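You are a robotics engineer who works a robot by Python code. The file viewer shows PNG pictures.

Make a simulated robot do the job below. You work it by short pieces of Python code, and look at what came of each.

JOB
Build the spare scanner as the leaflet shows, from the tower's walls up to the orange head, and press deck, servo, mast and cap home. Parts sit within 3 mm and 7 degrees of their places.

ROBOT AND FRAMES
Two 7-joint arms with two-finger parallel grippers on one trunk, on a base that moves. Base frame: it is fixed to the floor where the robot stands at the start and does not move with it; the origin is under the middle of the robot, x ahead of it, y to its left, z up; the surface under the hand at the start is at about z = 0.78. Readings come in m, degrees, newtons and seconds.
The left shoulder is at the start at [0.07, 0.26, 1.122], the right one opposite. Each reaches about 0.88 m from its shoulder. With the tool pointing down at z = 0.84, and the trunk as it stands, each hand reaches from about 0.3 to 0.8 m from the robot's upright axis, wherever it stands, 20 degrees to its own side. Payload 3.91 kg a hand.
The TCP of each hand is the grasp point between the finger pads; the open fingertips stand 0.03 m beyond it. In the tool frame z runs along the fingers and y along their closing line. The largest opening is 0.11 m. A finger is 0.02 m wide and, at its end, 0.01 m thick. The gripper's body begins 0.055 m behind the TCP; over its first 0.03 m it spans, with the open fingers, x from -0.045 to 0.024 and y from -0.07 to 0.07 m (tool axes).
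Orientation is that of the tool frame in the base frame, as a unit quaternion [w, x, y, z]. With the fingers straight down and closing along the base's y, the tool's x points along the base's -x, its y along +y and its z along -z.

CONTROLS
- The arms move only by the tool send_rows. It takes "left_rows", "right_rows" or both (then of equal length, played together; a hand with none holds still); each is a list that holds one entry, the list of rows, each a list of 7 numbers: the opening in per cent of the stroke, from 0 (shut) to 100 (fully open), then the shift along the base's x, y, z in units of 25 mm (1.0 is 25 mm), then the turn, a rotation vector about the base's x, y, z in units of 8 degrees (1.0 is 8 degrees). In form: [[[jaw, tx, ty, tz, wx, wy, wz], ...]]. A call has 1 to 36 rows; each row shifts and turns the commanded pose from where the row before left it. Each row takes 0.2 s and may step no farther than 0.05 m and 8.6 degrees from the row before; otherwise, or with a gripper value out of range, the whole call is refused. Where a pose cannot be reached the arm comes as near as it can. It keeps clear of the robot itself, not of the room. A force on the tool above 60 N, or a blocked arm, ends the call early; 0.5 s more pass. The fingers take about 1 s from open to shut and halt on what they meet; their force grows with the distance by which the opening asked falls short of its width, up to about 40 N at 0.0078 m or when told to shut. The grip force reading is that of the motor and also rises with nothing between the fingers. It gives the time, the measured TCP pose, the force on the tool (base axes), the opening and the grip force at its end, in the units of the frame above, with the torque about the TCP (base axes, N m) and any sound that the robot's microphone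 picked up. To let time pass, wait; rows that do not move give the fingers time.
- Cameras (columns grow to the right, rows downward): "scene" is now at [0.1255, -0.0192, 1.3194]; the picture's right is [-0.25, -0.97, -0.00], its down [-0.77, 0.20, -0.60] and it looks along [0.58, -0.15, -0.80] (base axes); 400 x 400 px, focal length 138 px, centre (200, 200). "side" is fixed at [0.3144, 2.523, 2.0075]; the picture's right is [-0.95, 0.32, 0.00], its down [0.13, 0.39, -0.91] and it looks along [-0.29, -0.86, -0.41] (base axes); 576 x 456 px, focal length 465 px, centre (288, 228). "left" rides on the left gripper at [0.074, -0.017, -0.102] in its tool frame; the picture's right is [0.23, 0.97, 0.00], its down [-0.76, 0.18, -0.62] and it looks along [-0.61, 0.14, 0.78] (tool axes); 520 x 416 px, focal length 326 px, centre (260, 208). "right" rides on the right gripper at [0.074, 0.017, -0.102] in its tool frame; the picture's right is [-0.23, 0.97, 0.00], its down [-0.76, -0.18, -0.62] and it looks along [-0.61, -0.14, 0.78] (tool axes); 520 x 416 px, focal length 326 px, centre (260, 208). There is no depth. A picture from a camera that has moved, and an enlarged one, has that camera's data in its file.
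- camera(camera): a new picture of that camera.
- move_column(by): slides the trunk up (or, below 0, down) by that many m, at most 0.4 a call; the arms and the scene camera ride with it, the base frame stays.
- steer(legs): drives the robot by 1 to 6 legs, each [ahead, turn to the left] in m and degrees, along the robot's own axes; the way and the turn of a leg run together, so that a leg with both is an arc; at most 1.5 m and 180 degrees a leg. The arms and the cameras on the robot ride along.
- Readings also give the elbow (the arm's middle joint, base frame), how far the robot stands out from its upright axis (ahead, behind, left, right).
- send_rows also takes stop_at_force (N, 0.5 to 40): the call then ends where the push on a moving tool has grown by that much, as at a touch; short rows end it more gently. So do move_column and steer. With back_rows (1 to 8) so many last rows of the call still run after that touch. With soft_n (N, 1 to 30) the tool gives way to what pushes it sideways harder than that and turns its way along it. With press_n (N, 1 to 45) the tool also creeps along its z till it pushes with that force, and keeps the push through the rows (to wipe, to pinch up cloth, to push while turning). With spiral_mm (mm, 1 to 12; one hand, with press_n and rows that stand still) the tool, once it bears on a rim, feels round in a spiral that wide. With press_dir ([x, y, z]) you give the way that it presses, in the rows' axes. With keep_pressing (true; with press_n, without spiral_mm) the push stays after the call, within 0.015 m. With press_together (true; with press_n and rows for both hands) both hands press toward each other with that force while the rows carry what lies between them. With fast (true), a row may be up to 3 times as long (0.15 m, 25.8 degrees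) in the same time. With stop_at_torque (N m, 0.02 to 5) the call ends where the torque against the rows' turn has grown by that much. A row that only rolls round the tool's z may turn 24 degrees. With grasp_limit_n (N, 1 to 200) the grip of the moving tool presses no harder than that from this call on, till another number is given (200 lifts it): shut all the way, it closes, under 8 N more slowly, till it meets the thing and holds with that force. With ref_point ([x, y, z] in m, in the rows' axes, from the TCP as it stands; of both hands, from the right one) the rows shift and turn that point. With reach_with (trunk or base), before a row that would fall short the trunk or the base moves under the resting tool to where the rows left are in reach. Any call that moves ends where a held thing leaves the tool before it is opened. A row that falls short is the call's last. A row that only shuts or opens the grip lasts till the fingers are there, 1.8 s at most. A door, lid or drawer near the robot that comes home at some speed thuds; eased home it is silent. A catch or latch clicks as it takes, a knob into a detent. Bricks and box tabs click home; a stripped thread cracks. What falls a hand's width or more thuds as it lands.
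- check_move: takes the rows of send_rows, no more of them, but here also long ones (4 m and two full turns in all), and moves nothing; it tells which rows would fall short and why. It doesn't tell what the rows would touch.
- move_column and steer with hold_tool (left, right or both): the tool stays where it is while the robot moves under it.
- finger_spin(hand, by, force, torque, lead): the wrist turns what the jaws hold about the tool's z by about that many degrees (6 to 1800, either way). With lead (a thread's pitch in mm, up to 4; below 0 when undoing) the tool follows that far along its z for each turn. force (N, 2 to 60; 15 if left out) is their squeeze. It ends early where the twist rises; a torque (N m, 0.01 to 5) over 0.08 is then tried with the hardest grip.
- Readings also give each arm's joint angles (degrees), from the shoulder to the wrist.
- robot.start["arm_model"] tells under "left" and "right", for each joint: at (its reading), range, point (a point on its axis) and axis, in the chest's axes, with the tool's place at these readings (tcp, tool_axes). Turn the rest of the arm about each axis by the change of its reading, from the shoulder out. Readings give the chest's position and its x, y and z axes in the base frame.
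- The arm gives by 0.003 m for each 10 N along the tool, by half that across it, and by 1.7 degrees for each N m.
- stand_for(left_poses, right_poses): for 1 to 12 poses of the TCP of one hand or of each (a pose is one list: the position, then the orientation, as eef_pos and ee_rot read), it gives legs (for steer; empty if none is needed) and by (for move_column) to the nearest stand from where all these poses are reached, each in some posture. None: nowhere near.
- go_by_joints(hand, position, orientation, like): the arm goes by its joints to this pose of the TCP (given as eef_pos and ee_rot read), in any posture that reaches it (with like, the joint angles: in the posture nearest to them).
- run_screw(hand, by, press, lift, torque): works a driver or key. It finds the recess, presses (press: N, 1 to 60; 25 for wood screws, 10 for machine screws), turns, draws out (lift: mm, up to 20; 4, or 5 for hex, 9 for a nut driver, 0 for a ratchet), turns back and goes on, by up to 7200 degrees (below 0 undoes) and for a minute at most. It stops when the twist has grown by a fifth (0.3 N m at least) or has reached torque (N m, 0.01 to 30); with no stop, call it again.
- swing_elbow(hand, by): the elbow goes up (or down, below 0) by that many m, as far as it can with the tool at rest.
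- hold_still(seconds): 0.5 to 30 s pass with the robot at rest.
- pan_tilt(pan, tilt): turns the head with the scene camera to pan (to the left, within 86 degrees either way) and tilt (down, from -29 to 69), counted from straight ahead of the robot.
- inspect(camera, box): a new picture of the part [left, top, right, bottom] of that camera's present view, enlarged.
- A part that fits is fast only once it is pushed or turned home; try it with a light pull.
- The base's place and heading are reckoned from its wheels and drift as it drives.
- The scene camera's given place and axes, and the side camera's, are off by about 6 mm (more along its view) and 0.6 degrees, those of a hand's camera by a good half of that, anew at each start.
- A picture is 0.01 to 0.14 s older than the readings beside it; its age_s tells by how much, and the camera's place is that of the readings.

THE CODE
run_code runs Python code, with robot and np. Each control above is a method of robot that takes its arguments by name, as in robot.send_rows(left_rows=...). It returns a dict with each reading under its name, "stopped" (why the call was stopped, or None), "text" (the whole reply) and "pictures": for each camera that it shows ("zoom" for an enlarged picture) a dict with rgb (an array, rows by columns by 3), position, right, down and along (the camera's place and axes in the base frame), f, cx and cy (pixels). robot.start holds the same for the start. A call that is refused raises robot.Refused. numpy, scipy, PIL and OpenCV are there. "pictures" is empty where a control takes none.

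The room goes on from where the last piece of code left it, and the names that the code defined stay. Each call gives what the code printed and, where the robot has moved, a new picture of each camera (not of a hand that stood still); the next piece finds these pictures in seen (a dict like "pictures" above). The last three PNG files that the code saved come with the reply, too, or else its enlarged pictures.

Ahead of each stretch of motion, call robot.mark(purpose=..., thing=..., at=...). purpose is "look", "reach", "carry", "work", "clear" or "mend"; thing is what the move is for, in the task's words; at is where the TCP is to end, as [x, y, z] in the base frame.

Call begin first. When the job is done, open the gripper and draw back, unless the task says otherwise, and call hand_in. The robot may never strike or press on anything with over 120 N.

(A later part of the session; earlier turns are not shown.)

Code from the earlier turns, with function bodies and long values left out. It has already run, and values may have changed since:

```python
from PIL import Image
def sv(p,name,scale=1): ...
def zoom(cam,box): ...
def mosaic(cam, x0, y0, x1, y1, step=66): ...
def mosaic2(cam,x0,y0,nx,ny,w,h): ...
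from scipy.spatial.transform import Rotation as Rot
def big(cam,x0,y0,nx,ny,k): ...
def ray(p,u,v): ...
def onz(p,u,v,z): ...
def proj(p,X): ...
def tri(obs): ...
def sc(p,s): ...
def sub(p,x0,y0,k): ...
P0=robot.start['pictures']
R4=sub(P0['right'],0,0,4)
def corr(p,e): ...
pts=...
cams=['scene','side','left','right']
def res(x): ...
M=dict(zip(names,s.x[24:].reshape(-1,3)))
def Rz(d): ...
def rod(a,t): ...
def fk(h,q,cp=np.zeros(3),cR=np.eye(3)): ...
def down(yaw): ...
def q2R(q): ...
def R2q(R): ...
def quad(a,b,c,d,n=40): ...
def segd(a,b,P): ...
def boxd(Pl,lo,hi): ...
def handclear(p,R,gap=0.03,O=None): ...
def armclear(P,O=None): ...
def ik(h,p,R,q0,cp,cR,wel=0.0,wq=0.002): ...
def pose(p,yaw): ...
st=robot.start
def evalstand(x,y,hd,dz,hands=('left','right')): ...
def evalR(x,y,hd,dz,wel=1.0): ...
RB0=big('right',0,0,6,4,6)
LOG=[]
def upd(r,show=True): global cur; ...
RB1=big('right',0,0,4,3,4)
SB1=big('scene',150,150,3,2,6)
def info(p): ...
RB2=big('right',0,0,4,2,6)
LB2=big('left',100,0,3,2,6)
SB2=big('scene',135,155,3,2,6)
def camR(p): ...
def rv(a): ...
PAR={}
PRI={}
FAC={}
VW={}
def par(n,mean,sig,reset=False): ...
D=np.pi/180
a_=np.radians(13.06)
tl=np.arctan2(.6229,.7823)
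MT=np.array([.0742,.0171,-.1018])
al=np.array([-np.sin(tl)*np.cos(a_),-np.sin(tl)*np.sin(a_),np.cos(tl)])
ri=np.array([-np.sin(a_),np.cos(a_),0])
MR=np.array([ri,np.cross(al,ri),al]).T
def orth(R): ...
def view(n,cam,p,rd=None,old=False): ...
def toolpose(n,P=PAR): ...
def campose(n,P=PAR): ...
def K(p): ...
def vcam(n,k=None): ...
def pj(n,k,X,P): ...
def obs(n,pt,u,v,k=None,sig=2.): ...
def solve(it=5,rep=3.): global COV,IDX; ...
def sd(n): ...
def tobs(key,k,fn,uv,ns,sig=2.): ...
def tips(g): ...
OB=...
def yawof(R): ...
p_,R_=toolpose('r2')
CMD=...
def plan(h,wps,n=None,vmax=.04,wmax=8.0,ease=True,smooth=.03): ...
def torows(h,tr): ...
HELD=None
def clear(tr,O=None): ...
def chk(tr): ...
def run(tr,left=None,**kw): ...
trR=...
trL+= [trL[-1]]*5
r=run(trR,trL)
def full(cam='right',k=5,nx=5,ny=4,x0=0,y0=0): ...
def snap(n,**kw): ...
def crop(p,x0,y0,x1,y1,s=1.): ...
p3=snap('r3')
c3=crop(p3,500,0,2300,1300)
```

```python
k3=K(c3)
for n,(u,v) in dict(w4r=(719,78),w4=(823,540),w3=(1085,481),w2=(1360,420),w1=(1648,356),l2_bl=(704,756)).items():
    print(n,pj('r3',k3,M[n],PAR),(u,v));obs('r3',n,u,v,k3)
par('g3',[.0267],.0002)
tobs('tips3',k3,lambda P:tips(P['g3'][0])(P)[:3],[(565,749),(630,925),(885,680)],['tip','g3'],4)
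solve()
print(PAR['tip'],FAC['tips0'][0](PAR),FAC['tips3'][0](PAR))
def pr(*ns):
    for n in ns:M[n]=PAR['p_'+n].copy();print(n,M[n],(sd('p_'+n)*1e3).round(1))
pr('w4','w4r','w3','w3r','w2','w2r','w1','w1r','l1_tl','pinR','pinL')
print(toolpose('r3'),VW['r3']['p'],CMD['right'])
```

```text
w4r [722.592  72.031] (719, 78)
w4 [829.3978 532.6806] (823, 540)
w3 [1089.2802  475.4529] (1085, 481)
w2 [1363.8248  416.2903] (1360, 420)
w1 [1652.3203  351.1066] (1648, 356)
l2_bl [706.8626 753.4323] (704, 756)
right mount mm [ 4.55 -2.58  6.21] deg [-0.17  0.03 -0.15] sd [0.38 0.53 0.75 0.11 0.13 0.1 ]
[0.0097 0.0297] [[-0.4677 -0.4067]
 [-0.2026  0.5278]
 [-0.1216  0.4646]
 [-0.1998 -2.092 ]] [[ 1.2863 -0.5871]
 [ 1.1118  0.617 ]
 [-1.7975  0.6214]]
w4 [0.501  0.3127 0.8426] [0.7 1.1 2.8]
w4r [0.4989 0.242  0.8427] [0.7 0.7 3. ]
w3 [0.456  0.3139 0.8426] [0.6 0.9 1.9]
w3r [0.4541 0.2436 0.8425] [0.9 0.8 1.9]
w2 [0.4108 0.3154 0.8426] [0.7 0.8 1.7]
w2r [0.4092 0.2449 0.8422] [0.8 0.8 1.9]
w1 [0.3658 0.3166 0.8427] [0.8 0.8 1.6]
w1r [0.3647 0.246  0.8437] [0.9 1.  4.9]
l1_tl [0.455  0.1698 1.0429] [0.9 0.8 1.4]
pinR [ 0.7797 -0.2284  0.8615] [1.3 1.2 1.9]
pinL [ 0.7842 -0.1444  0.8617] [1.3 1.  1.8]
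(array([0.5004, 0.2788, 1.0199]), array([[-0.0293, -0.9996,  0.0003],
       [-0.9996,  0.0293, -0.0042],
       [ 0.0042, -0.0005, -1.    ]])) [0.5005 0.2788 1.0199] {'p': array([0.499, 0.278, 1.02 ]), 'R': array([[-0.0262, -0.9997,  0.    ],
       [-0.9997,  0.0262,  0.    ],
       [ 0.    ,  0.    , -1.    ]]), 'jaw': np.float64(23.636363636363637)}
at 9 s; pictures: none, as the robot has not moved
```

```python
CMD['right']['p']=CMD['right']['p']+[.001,.0005,0]
tr=plan('right',[([.5,.2773,.851],down(88.3),None)],n=8);chk(tr)
robot.mark(purpose='reach',thing="tower's wall",at=[.5,.2773,.851])
r=run(tr)
p4=snap('r4');c4=crop(p4,500,0,2300,1500);sv(c4,'a.png')
for n in('w4','w4r','w3','w3r'):print(n,pj('r4',K(c4),M[n],PAR))
print(VW['r4']['p'])
```

```text
8 rows {'fing': (0.027, [0.5, 0.28, 0.85]), 'body': (0.036, [0.5, 0.28, 0.85]), 'cam': (0.01, [0.5, 0.28, 0.95])}
every row is in reach
t 11.5 stop None p [0.5015, 0.2772, 0.8521] q [-0.002, -0.697, 0.717, -0.001] F [0.8, -0.1, -0.5] T [0.01, -0.03, 0.0] gap 0.0267 0.0 J [84.3, -12.2, -123.3, 70.4, -58.0, 5.1, 117.1] elb [0.542, 0.0795, 1.24] chest [0.0913, -0.0003, 1.2926] clr 0.073
   right joints allow a turn about the tool's z of [70.0, -300.0]
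  meas-cmd mm [ 1.5 -0.1  1.1] deg [-0.24  0.08  0.08]
w4 [ 852.1803 1254.2054]
w4r [631.2314 514.6554]
w3 [1354.6744 1173.6493]
w3r [1331.2519  358.4584]
[0.5013 0.2771 0.8516]
at 12 s; pictures: scene, right, side, a.png
```

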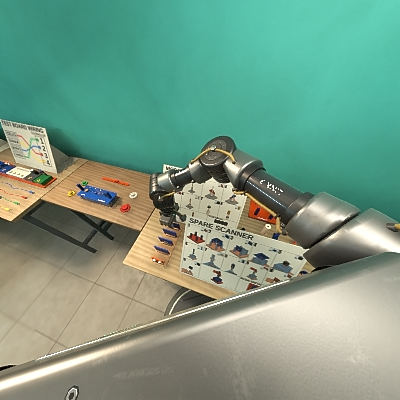

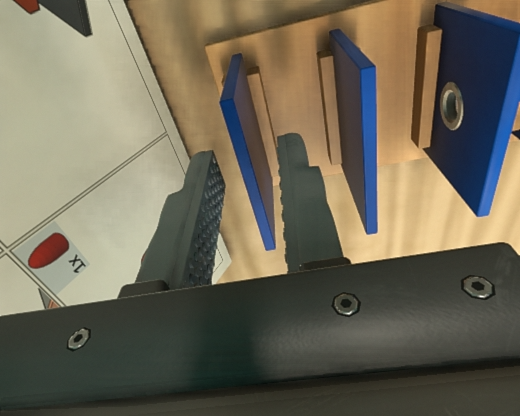

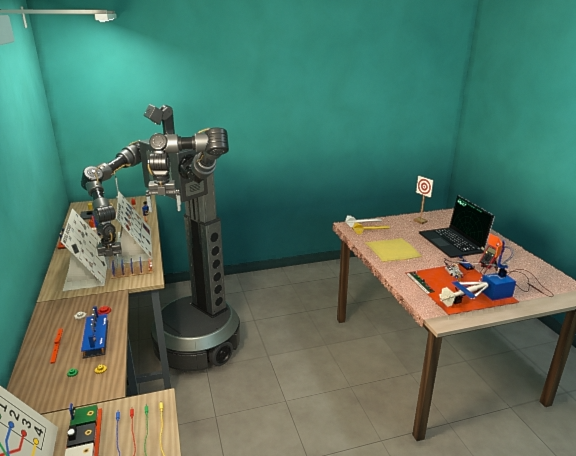

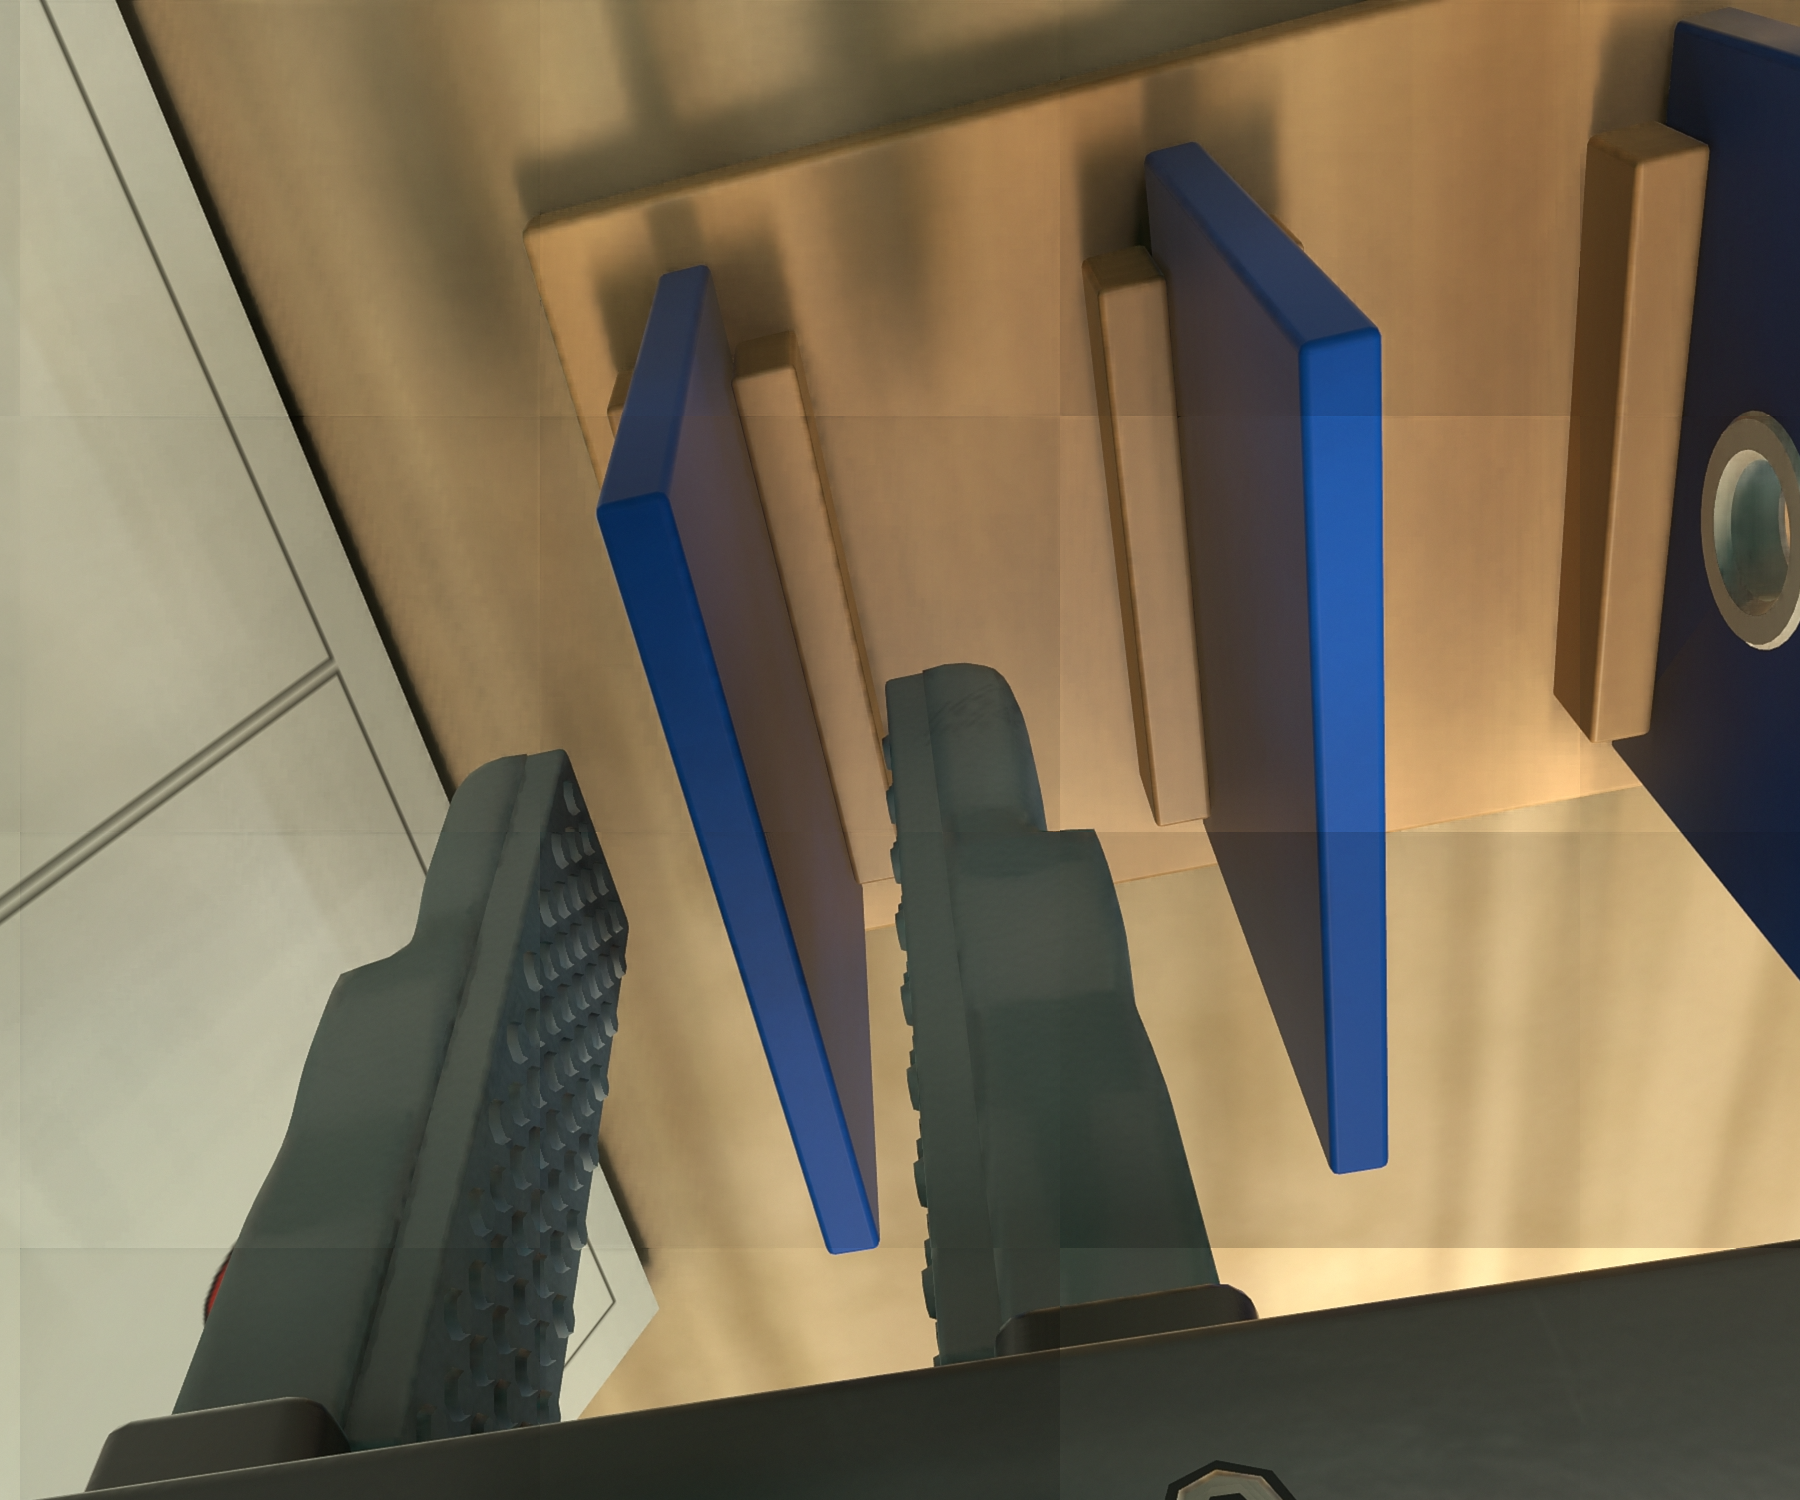

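```python
def handclear(p,R,gap=0.03,O=None):
    O=OB if O is None else O
    Pl=(O-p)@R
    return dict(fing=boxd(Pl,[-.011,-gap/2-.016,-.055],[.011,gap/2+.016,.03]),body=boxd(Pl,[-.047,-.07,-.12],[.026,.07,-.055]),cam=boxd(Pl,[.02,-.005,-.135],[.1,.04,-.088]))
k4=K(c4)
M['w4b']=M['w4r']-[0,0,.06];M['w3b']=M['w3r']-[0,0,.06];M['rk']=onz(vcam('r4',k4),525,233,.783)
for n,(u,v) in dict(w4r=(632,499),w4=(855,1251),w3=(1362,1170),w3r=(1340,337),l2_bl=(659,1310),w4b=(685,269),w3b=(1171,147),rk=(525,232)).items():obs('r4',n,u,v,k4)
obs('r3','w4b',733,23,k3);obs('r3','rk',649,6,k3)
solve();pr('w4','w4r','w4b','w3','w3r','w3b','w2','w1','rk')
p,R=toolpose('r4');print(p,[(M[n]-p)@R for n in('w4','w4r','w4b')])
vc=vcam('r4',k4);print(np.linalg.norm(onz(vc,596,507,M['w4r'][2])-onz(vc,668,491,M['w4r'][2])))
print(FAC['tips0'][0](PAR),FAC['tips3'][0](PAR),PAR['g3'])
```

```text
right mount mm [ 4.57 -2.41  6.3 ] deg [-0.1   0.02 -0.16] sd [0.34 0.51 0.74 0.1  0.12 0.09]
w4 [0.5006 0.3118 0.8434] [0.4 0.7 1.2]
w4r [0.4987 0.2415 0.8426] [0.5 0.6 1.8]
w4b [0.4985 0.2413 0.7844] [0.6 0.8 3.9]
w3 [0.4557 0.3131 0.8434] [0.4 0.7 1.1]
w3r [0.4537 0.2428 0.8427] [0.4 0.5 1.2]
w3b [0.4534 0.2429 0.7825] [146.9 209.8 966.6]
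w2 [0.4106 0.3148 0.8427] [0.5 0.7 1.5]
w1 [0.3656 0.316  0.8428] [0.6 0.7 1.5]
rk [0.5126 0.2354 0.7798] [0.8 0.7 3.9]
[0.5014 0.2774 0.8516] [array([-0.0344,  0.0018,  0.0081]), array([0.036 , 0.0017, 0.0092]), array([0.0361, 0.0018, 0.0674])]
0.004856077069256036
[[-0.493  -0.4027]
 [-0.2643  0.5122]
 [-0.0636  0.433 ]
 [-0.1305 -2.1529]] [[ 1.2907 -0.5976]
 [ 1.0906  0.5779]
 [-1.7695  0.6004]] [0.0269]
at 12 s; pictures: none, as the robot has not moved
```

```python
def seq(steps):
    """steps: (dp, gap or None[, rotvec deg])"""
    c=CMD['right'];p,R,j=c['p'].copy(),c['R'].copy(),c['jaw'];o=[]
    for s_ in steps:
        p=p+np.array(s_[0],float)
        if s_[1] is not None:j=s_[1]/.0011
        if len(s_)>2:R=rv(np.array(s_[2],float)*D)@R
        o.append((p,R,j))
    return o
Z=[0,0,0]
robot.mark(purpose='reach',thing="tower's wall",at=[.4996,.277,.8516])
r=run(seq([([-.0017,-.0006,0],.018),(Z,.012),(Z,0),(Z,0),(Z,0)]))
p5=snap('r5',x0=104,nx=3,ny=4);c5=crop(p5,0,0,1560,1500);sv(c5,'a.png');print(VW['r5']['p'])
```

```text
t 13.0 stop None p [0.5001, 0.2787, 0.8517] q [-0.001, -0.697, 0.717, -0.001] F [1.8, 0.1, 0.7] T [0.0, -0.01, -0.04] gap 0.0036 40.0 J [84.3, -12.3, -123.2, 70.7, -58.1, 4.8, 117.5] elb [0.5438, 0.0807, 1.2392] chest [0.0912, -0.0002, 1.2925] clr 0.072
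   left_mean force [0.0, 0.41, -0.04]
   right_mean force [-0.02, 0.23, 0.36]
   right joints allow a turn about the tool's z of [70.0, -300.0]
  meas-cmd mm [1.8 2.  0.7] deg [-0.16  0.    0.08]
[0.4999 0.2783 0.8517]
at 13 s; pictures: scene, right, side, a.png
```

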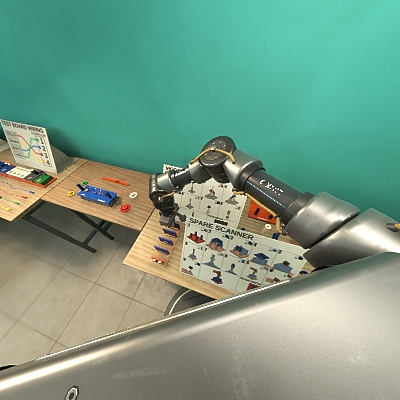

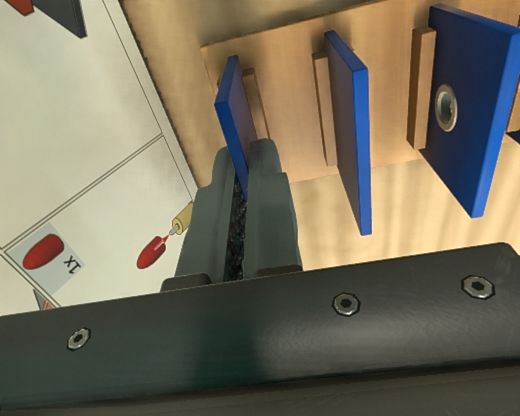

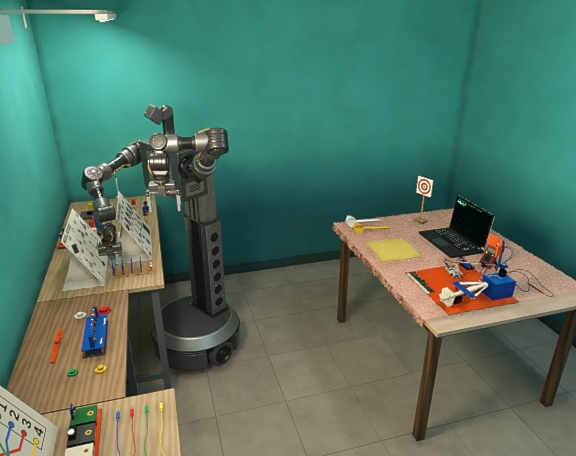

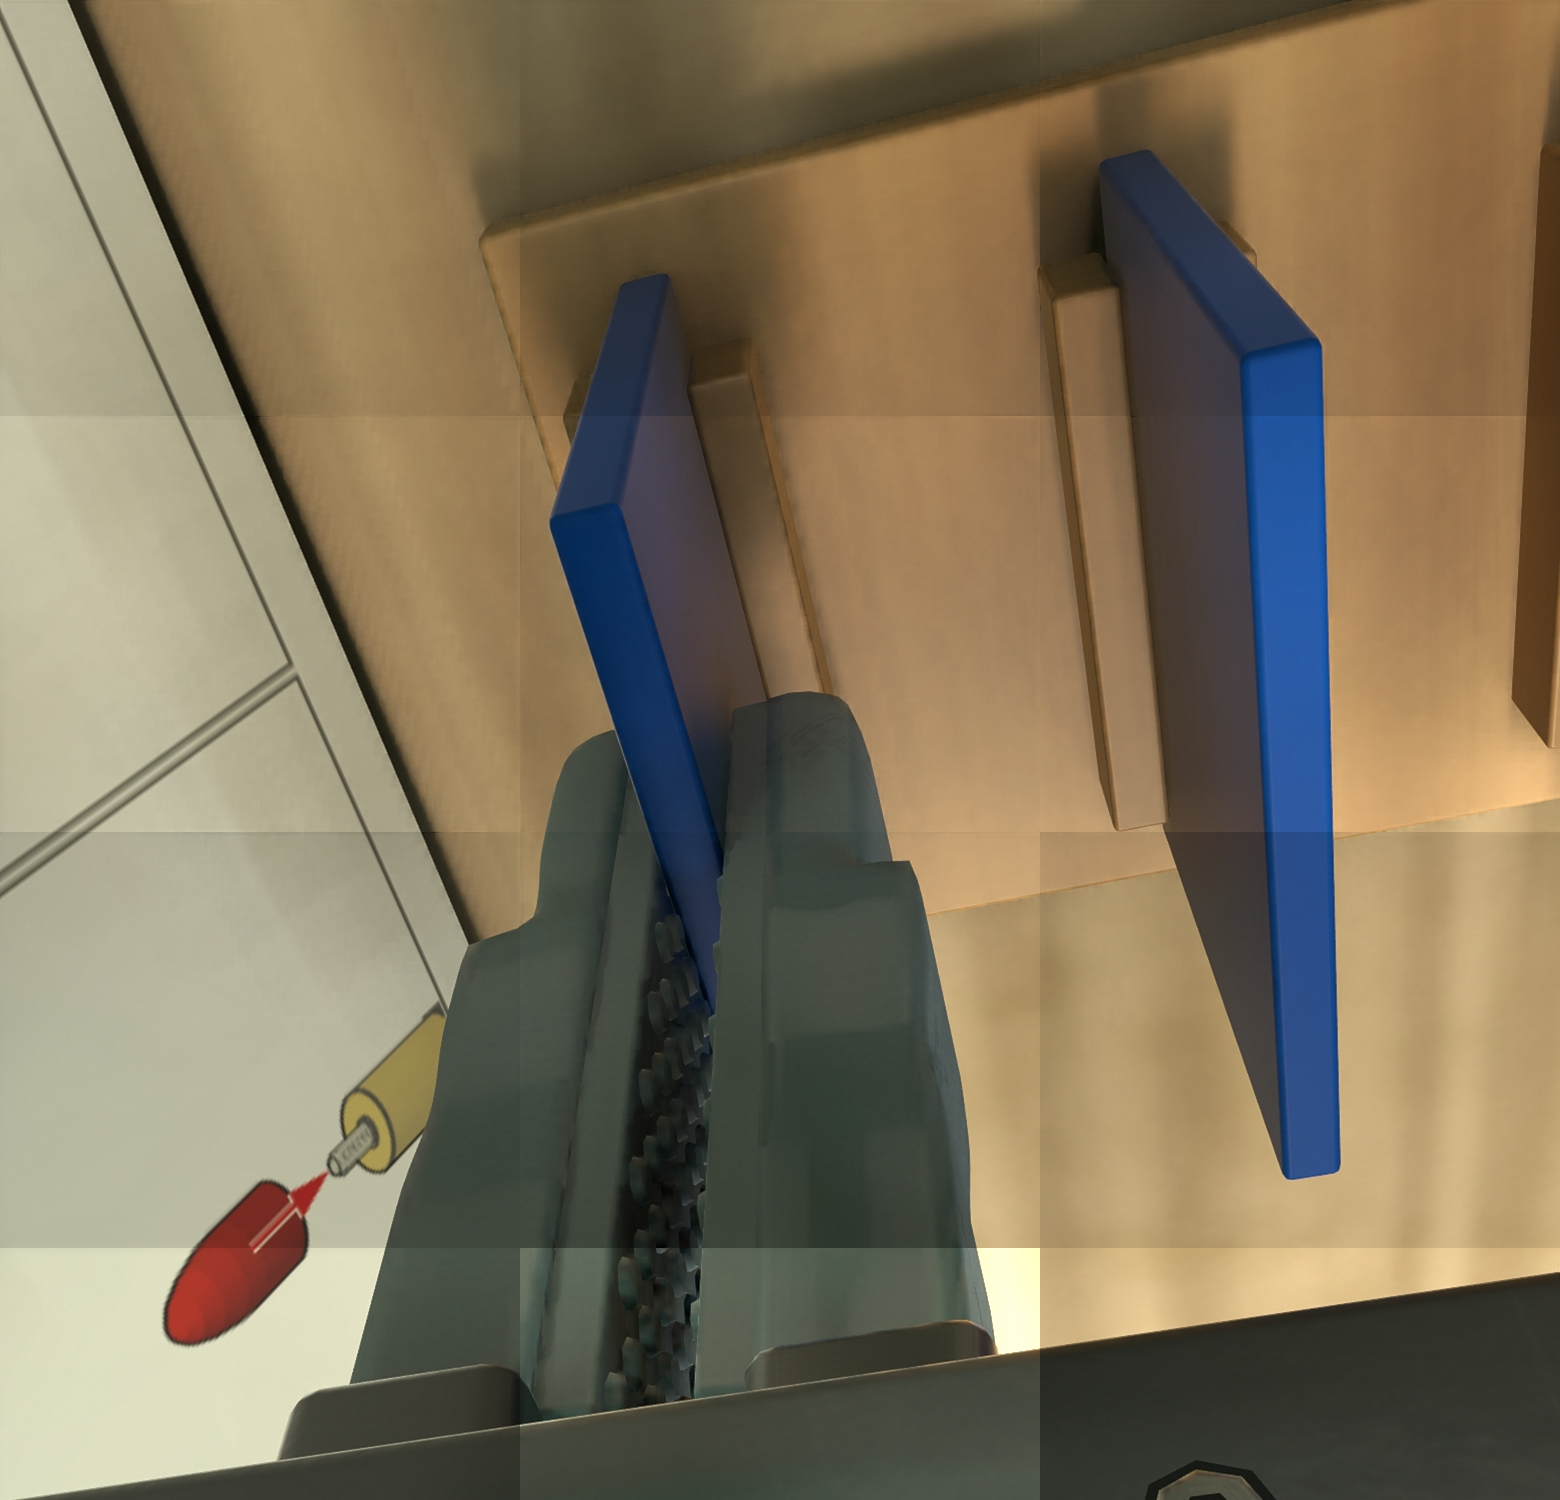

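```python
k5=K(c5)
for n,(u,v) in dict(w3=(1313,1176),w3r=(1281,346),w3b=(1125,154),rk=(480,238)).items():obs('r5',n,u,v,k5)
solve();print(toolpose('r5')[0]-toolpose('r4')[0],Rot.from_matrix(toolpose('r5')[1]@toolpose('r4')[1].T).as_rotvec()/D)
def tcam(k):
    e=PAR['right'];R=MR@rv(e[3:]);return dict(position=MT+MR@e[:3],right=R[:,0],down=R[:,1],along=R[:,2],f=k[0],cx=k[1],cy=k[2])
print(onz(tcam(k5),586,510,.0088),onz(tcam(k5),644,278,.0688))
def col(x,y,z1,r=.015,z0=.78):
    return np.array([[x+r*np.cos(a),y+r*np.sin(a),z] for z in np.linspace(z0,z1,max(2,int((z1-z0)/.006))) for a in np.linspace(0,6.28,10)])
OTH={'mast':col(.5966,-.2525,.918,.012),'cyl':col(.609,-.1926,.849),'rod':col(.46,-.72,.98,.006)}
OBL=OB.copy();OB=np.vstack([OBL]+list(OTH.values()))
CMD['right']['p']=toolpose('r5')[0]
HELD=([-.036,-.003,.008],[.037,.003,.07])
c=CMD['right']['p']
tr=plan('right',[(c+[0,0,.05],None,None),([.555,.26,1.0],None,None),([.575,.12,1.06],None,None),([.58,-.09,1.06],None,None),([.66,-.18,1.04],None,None),([.779,-.186,.99],down(86.9),None),([.779,-.186,.955],None,None)]);chk(tr)
print([t[0].round(3) for t in tr[:5]])
```

```text
right mount mm [ 4.68 -2.53  6.28] deg [-0.15 -0.02 -0.15] sd [0.33 0.51 0.74 0.09 0.11 0.09]
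[-0.0024  0.0002 -0.0002] [-0.0013 -0.0636  0.0386]
[ 0.0358 -0.0001  0.0088] [ 0.0354 -0.0004  0.0688]
23 rows {'fing': (0.043, [0.5, 0.28, 0.86]), 'body': (0.039, [0.5, 0.28, 0.86]), 'cam': (0.012, [0.51, 0.28, 0.91]), 'held': (0.038, [0.5, 0.28, 0.86])}
every row is in reach
[array([0.499, 0.278, 0.867]), array([0.502, 0.277, 0.897]), array([0.516, 0.272, 0.932]), array([0.535, 0.266, 0.965]), array([0.552, 0.255, 0.995])]
at 13 s; pictures: scene, side
```

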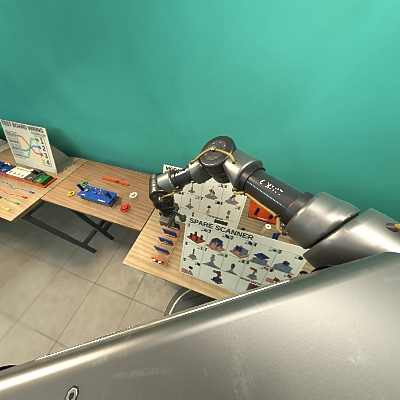

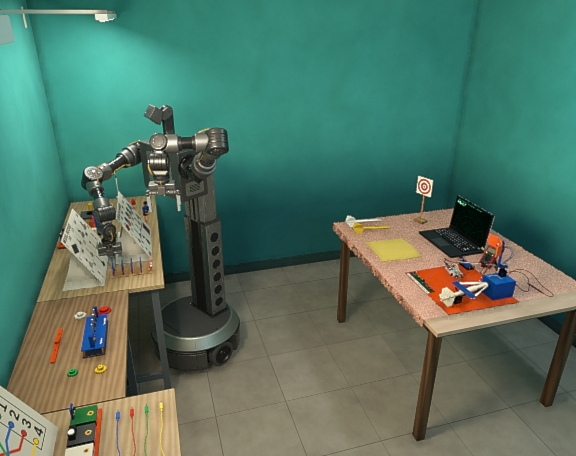

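```python
robot.mark(purpose='carry',thing="tower's back wall",at=[.779,-.186,.955])
r=run(tr)
p6=snap('r6');c6=crop(p6,600,0,2400,1200);sv(c6,'a.png');print(VW['r6']['p'])
```

```text
t 18.3 stop None p [0.7776, -0.1885, 0.9545] q [0.001, -0.689, 0.725, -0.001] F [-0.4, -0.8, 0.0] T [0.0, -0.03, -0.02] gap 0.0036 40.0 J [100.7, 57.7, -124.1, 88.0, -65.1, 6.5, 62.8] elb [0.6264, -0.3425, 1.3151] chest [0.0917, 0.0002, 1.2903] clr 0.131
   right joints allow a turn about the tool's z of [110.0, -240.0]
  meas-cmd mm [-1.4 -2.5 -0.5] deg [-0.   -0.16  0.18]
[ 0.7777 -0.1885  0.9544]
at 18 s; pictures: scene, right, side, a.png
```

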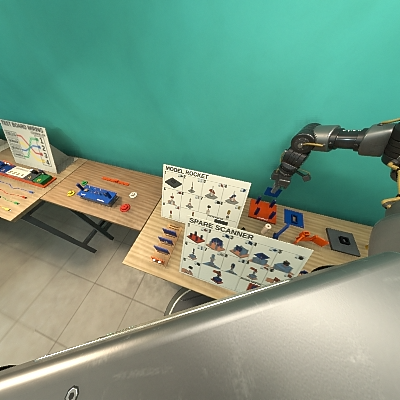

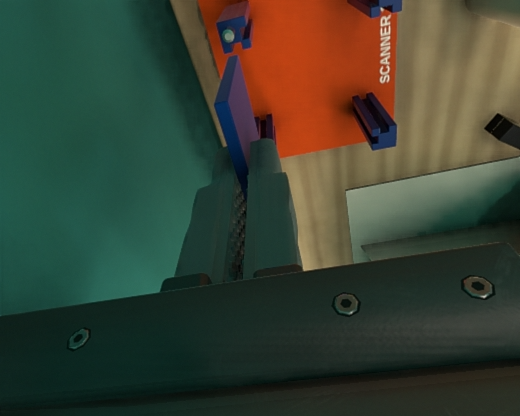

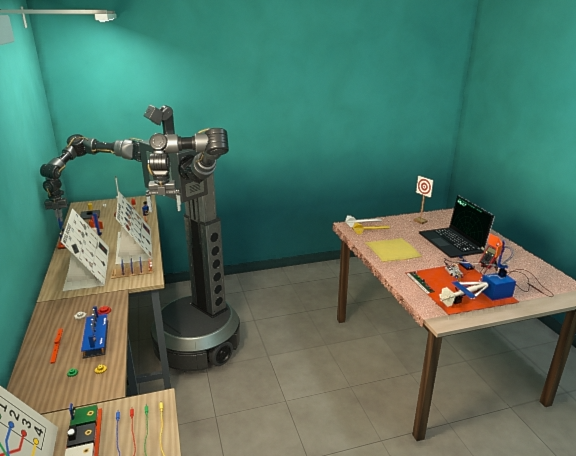

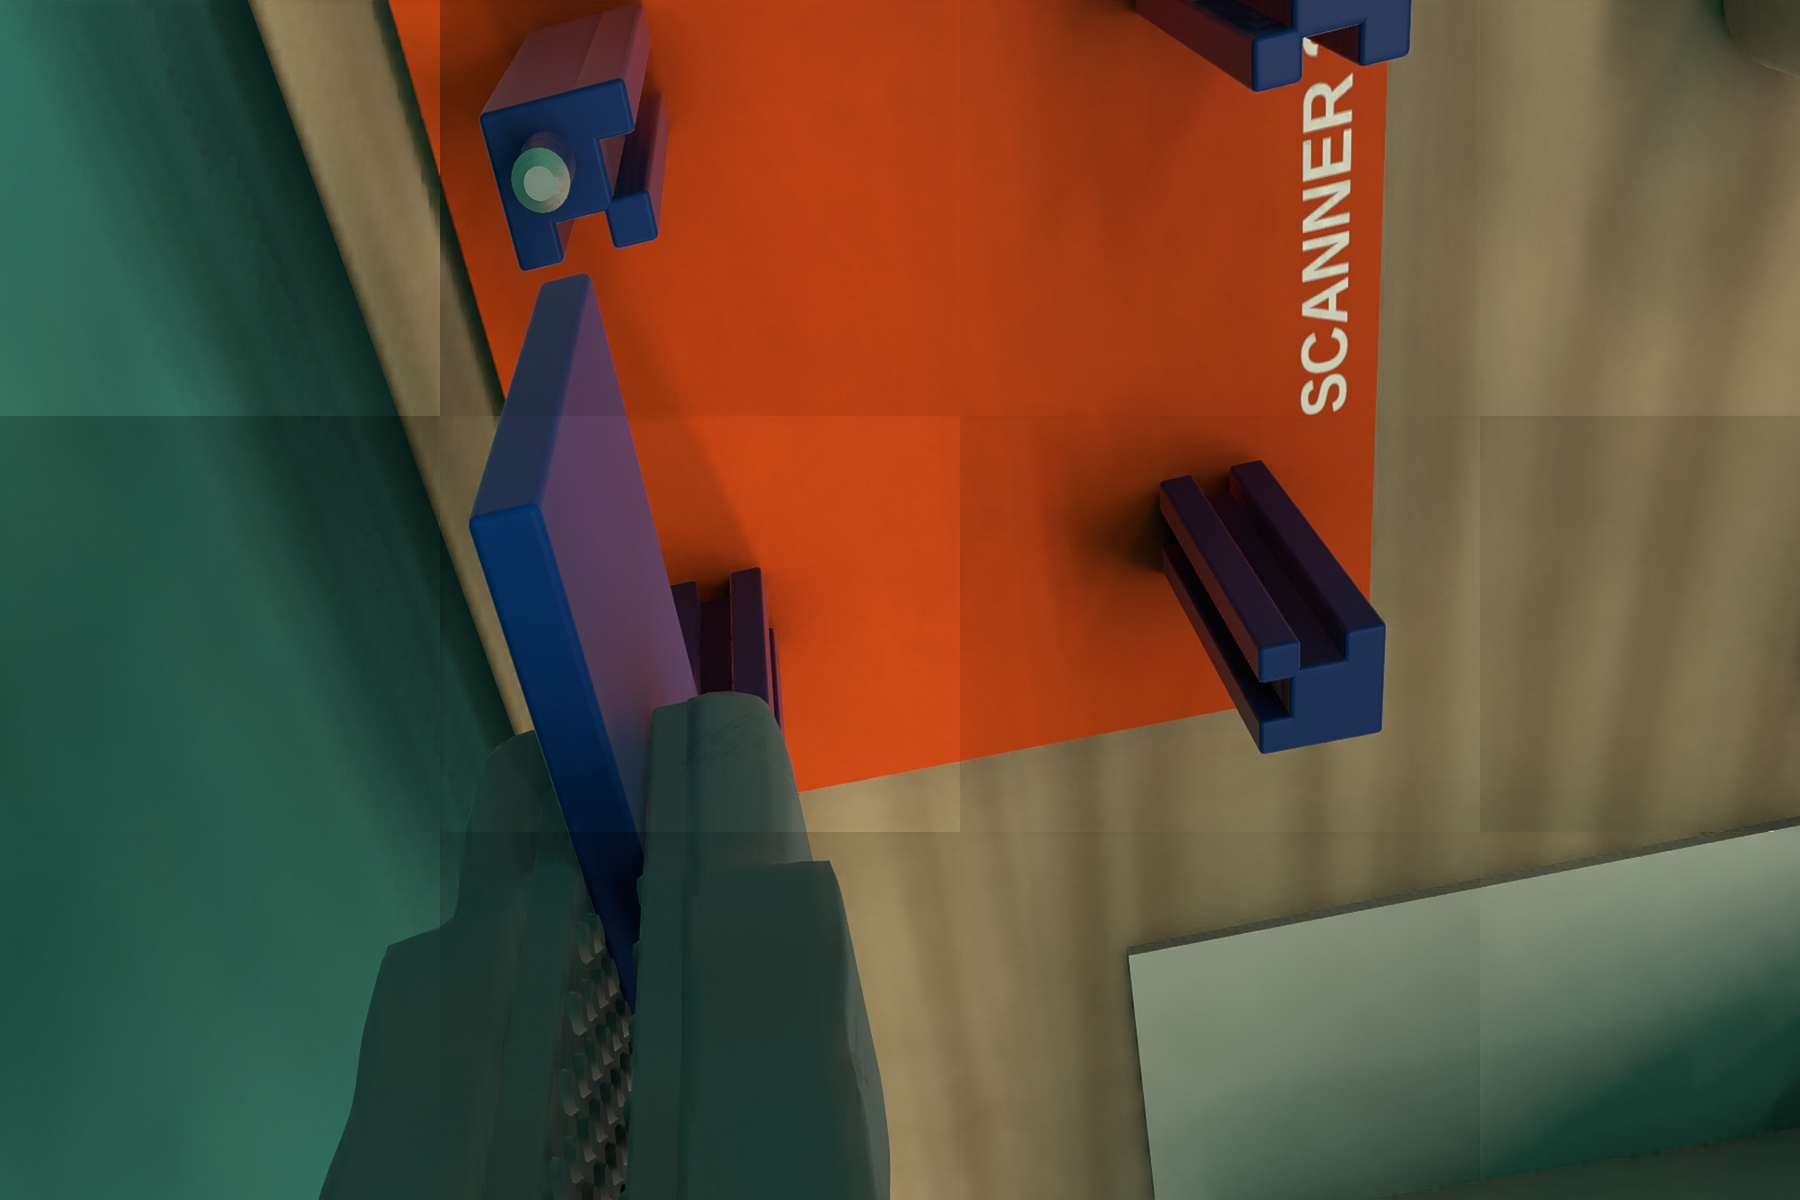

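```python
def objT(P,o):
    x=P[o];return x[:3],rv([x[4],x[5],0])@Rz(x[3]/D)
DIM={}
def dims(n,**kw):
    DIM[n]=list(kw);par(n,[v[0]/1e3 for v in kw.values()],[v[1]/1e3 for v in kw.values()])
def dd(n,P=PAR):return dict(zip(DIM[n],P[n]))
def showd(n):print(n,{k:(round(v*1e3,2),round(s_*1e3,2)) for (k,v),s_ in zip(((k,float(v)) for k,v in dd(n).items()),map(float,sd(n)))})
def showo(o):x=PAR[o];print(o,x[:3].round(5),'yaw,tilt',(x[3:]/D).round(2),'sd',(sd(o)*np.r_[[1e3]*3,[1/D]*3]).round(2))
def parse(txt):
    ex=[];uv=[]
    for it in txt.replace('\n',';').split(';'):
        if it.strip():
            e,u=it.split(':');ex.append('('+e+')');uv.append([float(t) for t in u.split(',')])
    return compile('['+','.join(ex)+']','m','eval'),np.array(uv)
def mobs(n,o,dn,txt,k=None,sig=2.,tag=''):
    k=K(VW[n]['pic']) if k is None else k;code,uv=parse(txt)
    def f(P):
        p,R=objT(P,o);return (pj(n,k,np.array(eval(code,dd(dn,P)))@R.T+p,P)-uv)/sig
    FAC[(n,o+tag)]=(f,[o,dn,'v_'+n,VW[n]['cam']]+(['drift'] if VW[n]['old'] else []))
par('B',[.74,-.184,.853,-3*D,0,0],[1,1,1,1,.05*D,.05*D])
dims('dB',a=(47.5,5),b=(31.5,5),g=(39.5,5),w=(3,2),d=(36,5),h=(60,5),p=(42,3),e=(9,5),X=(65,1),Y=(75,1))
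k6=K(c6)
mobs('r6','B','dB','''a,-a,0:480,114;b,-a,0:624,78;a,-b,0:523,272;b,-b,0:659,238;g+w,-b,0:563,262;g-w,-b,0:615,249;g+w,-d,0:554,222;g-w,-d,0:606,210;b,-g-w,0:636,131;d,-g-w,0:598,139;b,-g+w,0:648,190;d,-g+w,0:611,199;p,-p,e:539,183
-b,-b,0:1254,93;-g+w,-b,0:1302,81;-g-w,-b,0:1361,67;-a,-b,0:1410,54;-g-w,-d,0:1361,23;-b,-g+w,0:1252,36
-b,b,0:1259,648;-g+w,b,0:1300,641;-g-w,b,0:1347,631;-a,b,0:1386,624;-a,a,0:1382,731;-b,a,0:1261,755;-g+w,d,0:1300,669;-g-w,d,0:1347,659;-b,g-w,0:1260,683;-b,g+w,0:1261,721;-d,g+w,0:1293,715
-b,b,-h:1160,481;-g+w,b,-h:1192,475;-g-w,b,-h:1230,466;-a,b,-h:1262,459;g+w,b,-h:696,581;g-w,b,-h:731,573;b,b,-h:761,567''',k6)
mobs('r2','B','dB','''-a,-a,0:664,81;-a,-b,0:742,110;-b,-a,0:658,159;-b,-b,0:734,188;-b,-g-w,0:681,168;-b,-g+w,0:710,179;-a,-a,-h:756,40;-a,-b,-h:824,66
-a,b,0:1043,225;-a,a,0:1114,252;-b,a,0:1098,325;-b,b,0:1029,298;-a,b,-h:1095,172;-a,a,-h:1158,196
b,-a,0:638,452;a,-b,0:703,537;b,-a,-h:724,379;b,-b,-h:787,401;a,b,0:970,625;a,a,0:1033,648;b,b,-h:1033,488;b,a,-h:1091,509''')
def link(pt,o,dn,ex,sig=.0002):
    code=compile(ex,'m','eval')
    def f(P):
        p,R=objT(P,o);return (R@np.array(eval(code,dd(dn,P)))+p-P['p_'+pt])/sig
    FAC[('link',pt)]=(f,[o,dn,'p_'+pt])
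for pt,ex in dict(pinR='p,-p,e',pinL='p,p,e',baseBR='X,-Y,-h',baseBL='X,Y,-h',baseFR='-X,-Y,-h',baseFL='-X,Y,-h').items():link(pt,'B','dB',ex)
solve();showo('B');showd('dB');pr('w4','w4r','w4b','w3','w3r','w3b')
def rel(n,o):
    p,R=toolpose(n);q,Q=objT(PAR,o);return (p-q)@Q,Q.T@R
print(toolpose('r6')[0],rel('r6','B'))
print(onz(tcam(k6),506,510,.0088),onz(tcam(k6),565,278,.0688))
```

```text
right mount mm [ 4.79 -2.59  6.25] deg [-0.17 -0.06 -0.16] sd [0.26 0.48 0.73 0.07 0.08 0.08]
B [ 0.7395 -0.1842  0.8535] yaw,tilt [-3.25  0.   -0.  ] sd [0.42 0.42 0.97 0.11 0.05 0.05]
dB {'a': (47.89, 0.11), 'b': (32.11, 0.08), 'g': (40.06, 0.1), 'w': (2.92, 0.05), 'd': (36.2, 0.11), 'h': (59.82, 0.34), 'p': (42.04, 0.14), 'e': (9.27, 0.5), 'X': (64.58, 0.27), 'Y': (74.74, 0.24)}
w4 [0.5009 0.3119 0.8438] [0.4 0.7 1.1]
w4r [0.4989 0.2416 0.8432] [0.4 0.5 1.7]
w4b [0.4987 0.2414 0.7854] [0.6 0.8 3.8]
w3 [0.4561 0.3132 0.8437] [0.3 0.6 1. ]
w3r [0.4541 0.243  0.8431] [0.4 0.5 1.2]
w3b [0.4542 0.2426 0.7858] [ 2.7  4.1 18.6]
[ 0.7778 -0.1885  0.9543] (array([ 0.0384, -0.0022,  0.1008]), array([[ 0.0047, -1.    ,  0.0021],
       [-1.    , -0.0047,  0.0009],
       [-0.0009, -0.0021, -1.    ]]))
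[ 0.0359 -0.      0.0088] [ 0.0354 -0.0004  0.0688]
at 18 s; pictures: none, as the robot has not moved
```

```python
dims('dB',a=(48,.1),b=(32,.1),g=(40,.03),w=(3,.2),d=(36,.2),h=(60,.05),p=(42,.05),e=(9,5),X=(65,.3),Y=(75,.3))
solve();showo('B')
def aim(n,o,loc,Rloc):
    """command pose that brings the tool from view n to the pose given in the frame of o"""
    p,R=toolpose(n);q,Q=objT(PAR,o);c=CMD['right']
    dp=q+Q@np.array(loc)-p;dR=Q@Rloc@R.T
    print('shift mm',(dp*1e3).round(2),'turn',(Rot.from_matrix(dR).as_rotvec()/D).round(2))
    return c['p']+dp,dR@c['R']
def sync(n):
    CMD['right']['p'],CMD['right']['R']=toolpose(n)
sync('r6')
p,R=aim('r6','B',[.0398,.0003,.0712],down(90))
robot.mark(purpose='carry',thing="tower's back wall",at=p.tolist())
r=run(plan('right',[(p,R,None)],n=4))
p7=snap('r7',x0=104,nx=4,ny=3);c7=crop(p7,300,0,2080,1100);sv(c7,'a.png');print(VW['r7']['p'],rel('r7','B'))
```

```text
right mount mm [ 4.81 -2.56  6.29] deg [-0.16 -0.07 -0.16] sd [0.26 0.48 0.72 0.07 0.08 0.08]
B [ 0.7395 -0.1842  0.8535] yaw,tilt [-3.25  0.01 -0.  ] sd [0.41 0.42 0.89 0.11 0.05 0.05]
shift mm [  1.52   2.29 -29.48] turn [-0.02  0.12 -0.27]
t 19.3 stop None p [0.7801, -0.1852, 0.924] q [0.001, -0.686, 0.727, 0.0] F [0.0, -0.1, 0.9] T [-0.03, 0.02, -0.02] gap 0.0036 40.0 J [96.3, 56.1, -123.8, 85.2, -61.7, 5.8, 62.8] elb [0.6333, -0.3355, 1.2979] chest [0.0918, 0.0002, 1.2904] clr 0.124
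   right joints allow a turn about the tool's z of [110.0, -240.0]
  meas-cmd mm [ 0.8  1.  -0.7] deg [ 0.07 -0.08 -0.08]
[ 0.7804 -0.185   0.9246] (array([0.0409, 0.0016, 0.0711]), array([[-0.0023, -1.    ,  0.0005],
       [-1.    ,  0.0023,  0.0004],
       [-0.0004, -0.0005, -1.    ]]))
at 19 s; pictures: scene, right, side, a.png
```

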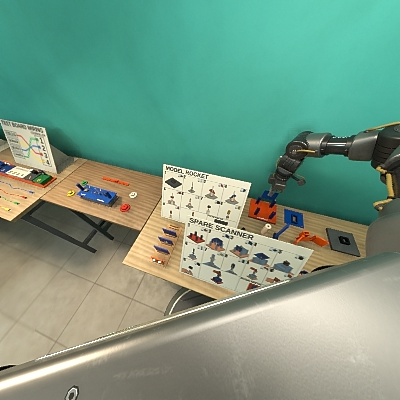

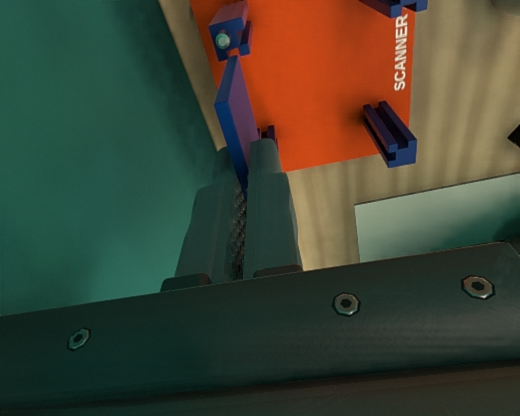

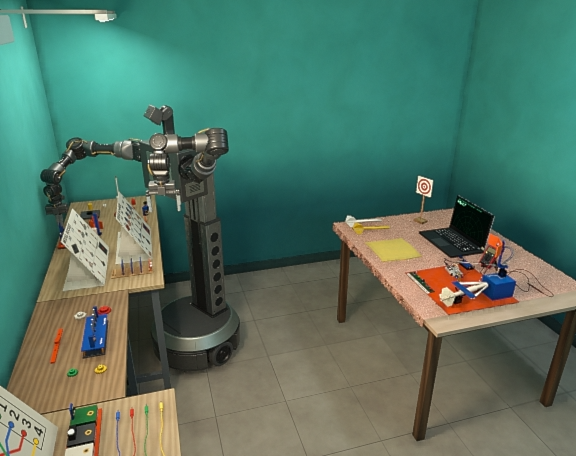

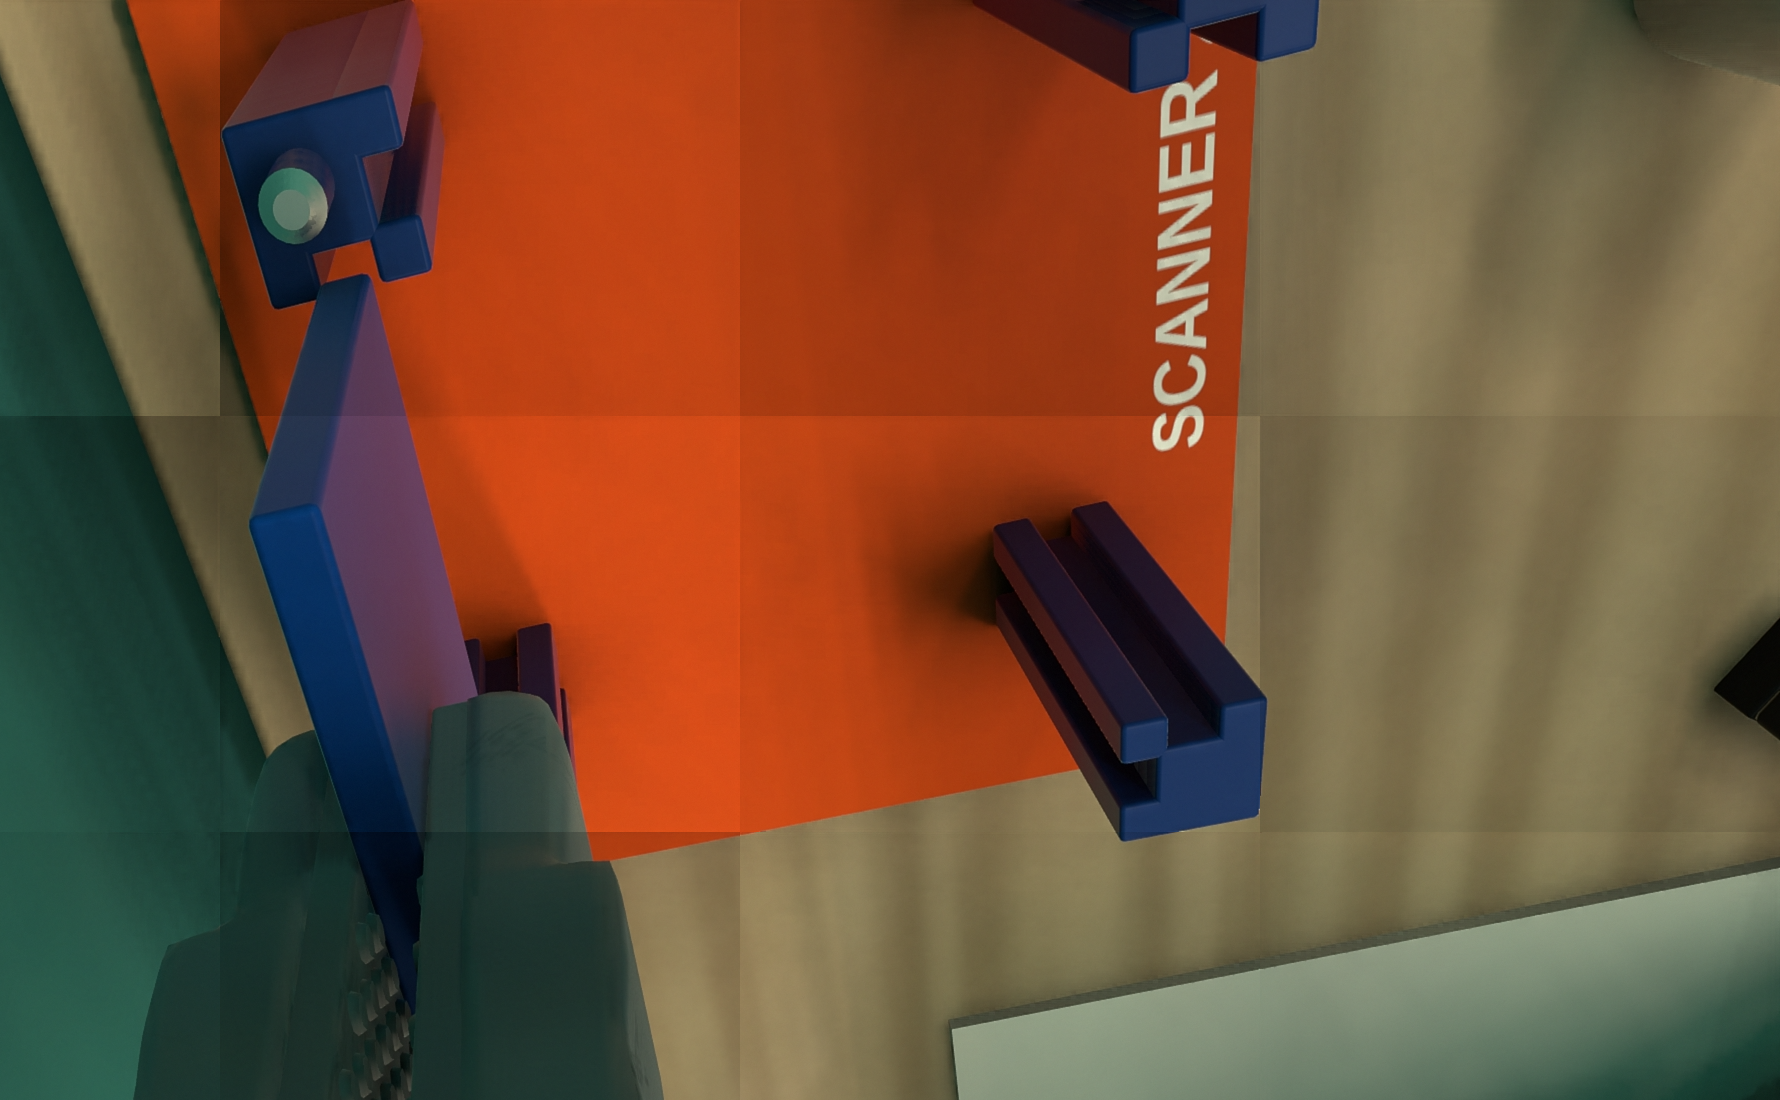

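```python
k7=K(c7)
mobs('r7','B','dB','''a,-a,0:221,129;b,-a,0:390,84;a,-b,0:274,311;b,-b,0:433,270;g-w,-b,0:383,283;g+w,-d,0:312,254;g-w,-d,0:372,239;b,-g-w,0:405,146;d,-g-w,0:360,157;b,-g+w,0:420,213;p,-p,e:292,209
-b,-b,0:1131,95;-g+w,-b,0:1188,80;-g-w,-b,0:1259,63;-a,-b,0:1317,47;-b,-g+w,0:1130,28
-b,b,0:1121,727;-g+w,b,0:1167,717;-g-w,b,0:1221,706;-a,b,0:1267,697;-a,a,0:1259,816;-b,a,0:1121,843;-g+w,d,0:1167,750;-g-w,d,0:1221,738;-b,g-w,0:1121,765;-b,g+w,0:1120,806;-d,g+w,0:1158,799
-b,b,-h:993,526;-g+w,b,-h:1029,518;-g-w,b,-h:1072,509;-a,b,-h:1107,501;g+w,b,-h:479,638;g-w,b,-h:517,629;b,b,-h:551,622''',k7)
solve();showo('B');showd('dB');print(toolpose('r7')[0]-toolpose('r6')[0])
t,Q=rel('r7','B');print(t*1e3,Q)
for zb in(.068,.0688):
    nb=onz(tcam(k7),344.5,278,zb);print('near bottom',(t+Q@nb)*1e3,'far',(t+Q@(nb-[.0707,0,0]))*1e3)
```

```text
right mount mm [ 4.8  -2.57  6.38] deg [-0.16 -0.06 -0.18] sd [0.25 0.47 0.72 0.06 0.08 0.08]
B [ 0.74   -0.1842  0.8534] yaw,tilt [-3.21  0.02 -0.01] sd [0.33 0.36 0.85 0.1  0.04 0.04]
dB {'a': (47.91, 0.05), 'b': (32.09, 0.04), 'g': (40.01, 0.03), 'w': (2.91, 0.03), 'd': (36.16, 0.06), 'h': (59.99, 0.05), 'p': (42.0, 0.04), 'e': (9.53, 0.4), 'X': (64.77, 0.2), 'Y': (74.86, 0.19)}
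[ 0.0017  0.0035 -0.0296]
[39.9026  1.5073 71.1836] [[-0.0035 -1.     -0.0003]
 [-1.      0.0035 -0.0003]
 [ 0.0003  0.0003 -1.    ]]
near bottom [ 40.0648 -34.0547   3.1939] far [40.3104 36.6449  3.1733]
near bottom [ 40.1712 -33.8805   2.3938] far [40.4168 36.819   2.3732]
at 19 s; pictures: none, as the robot has not moved
```

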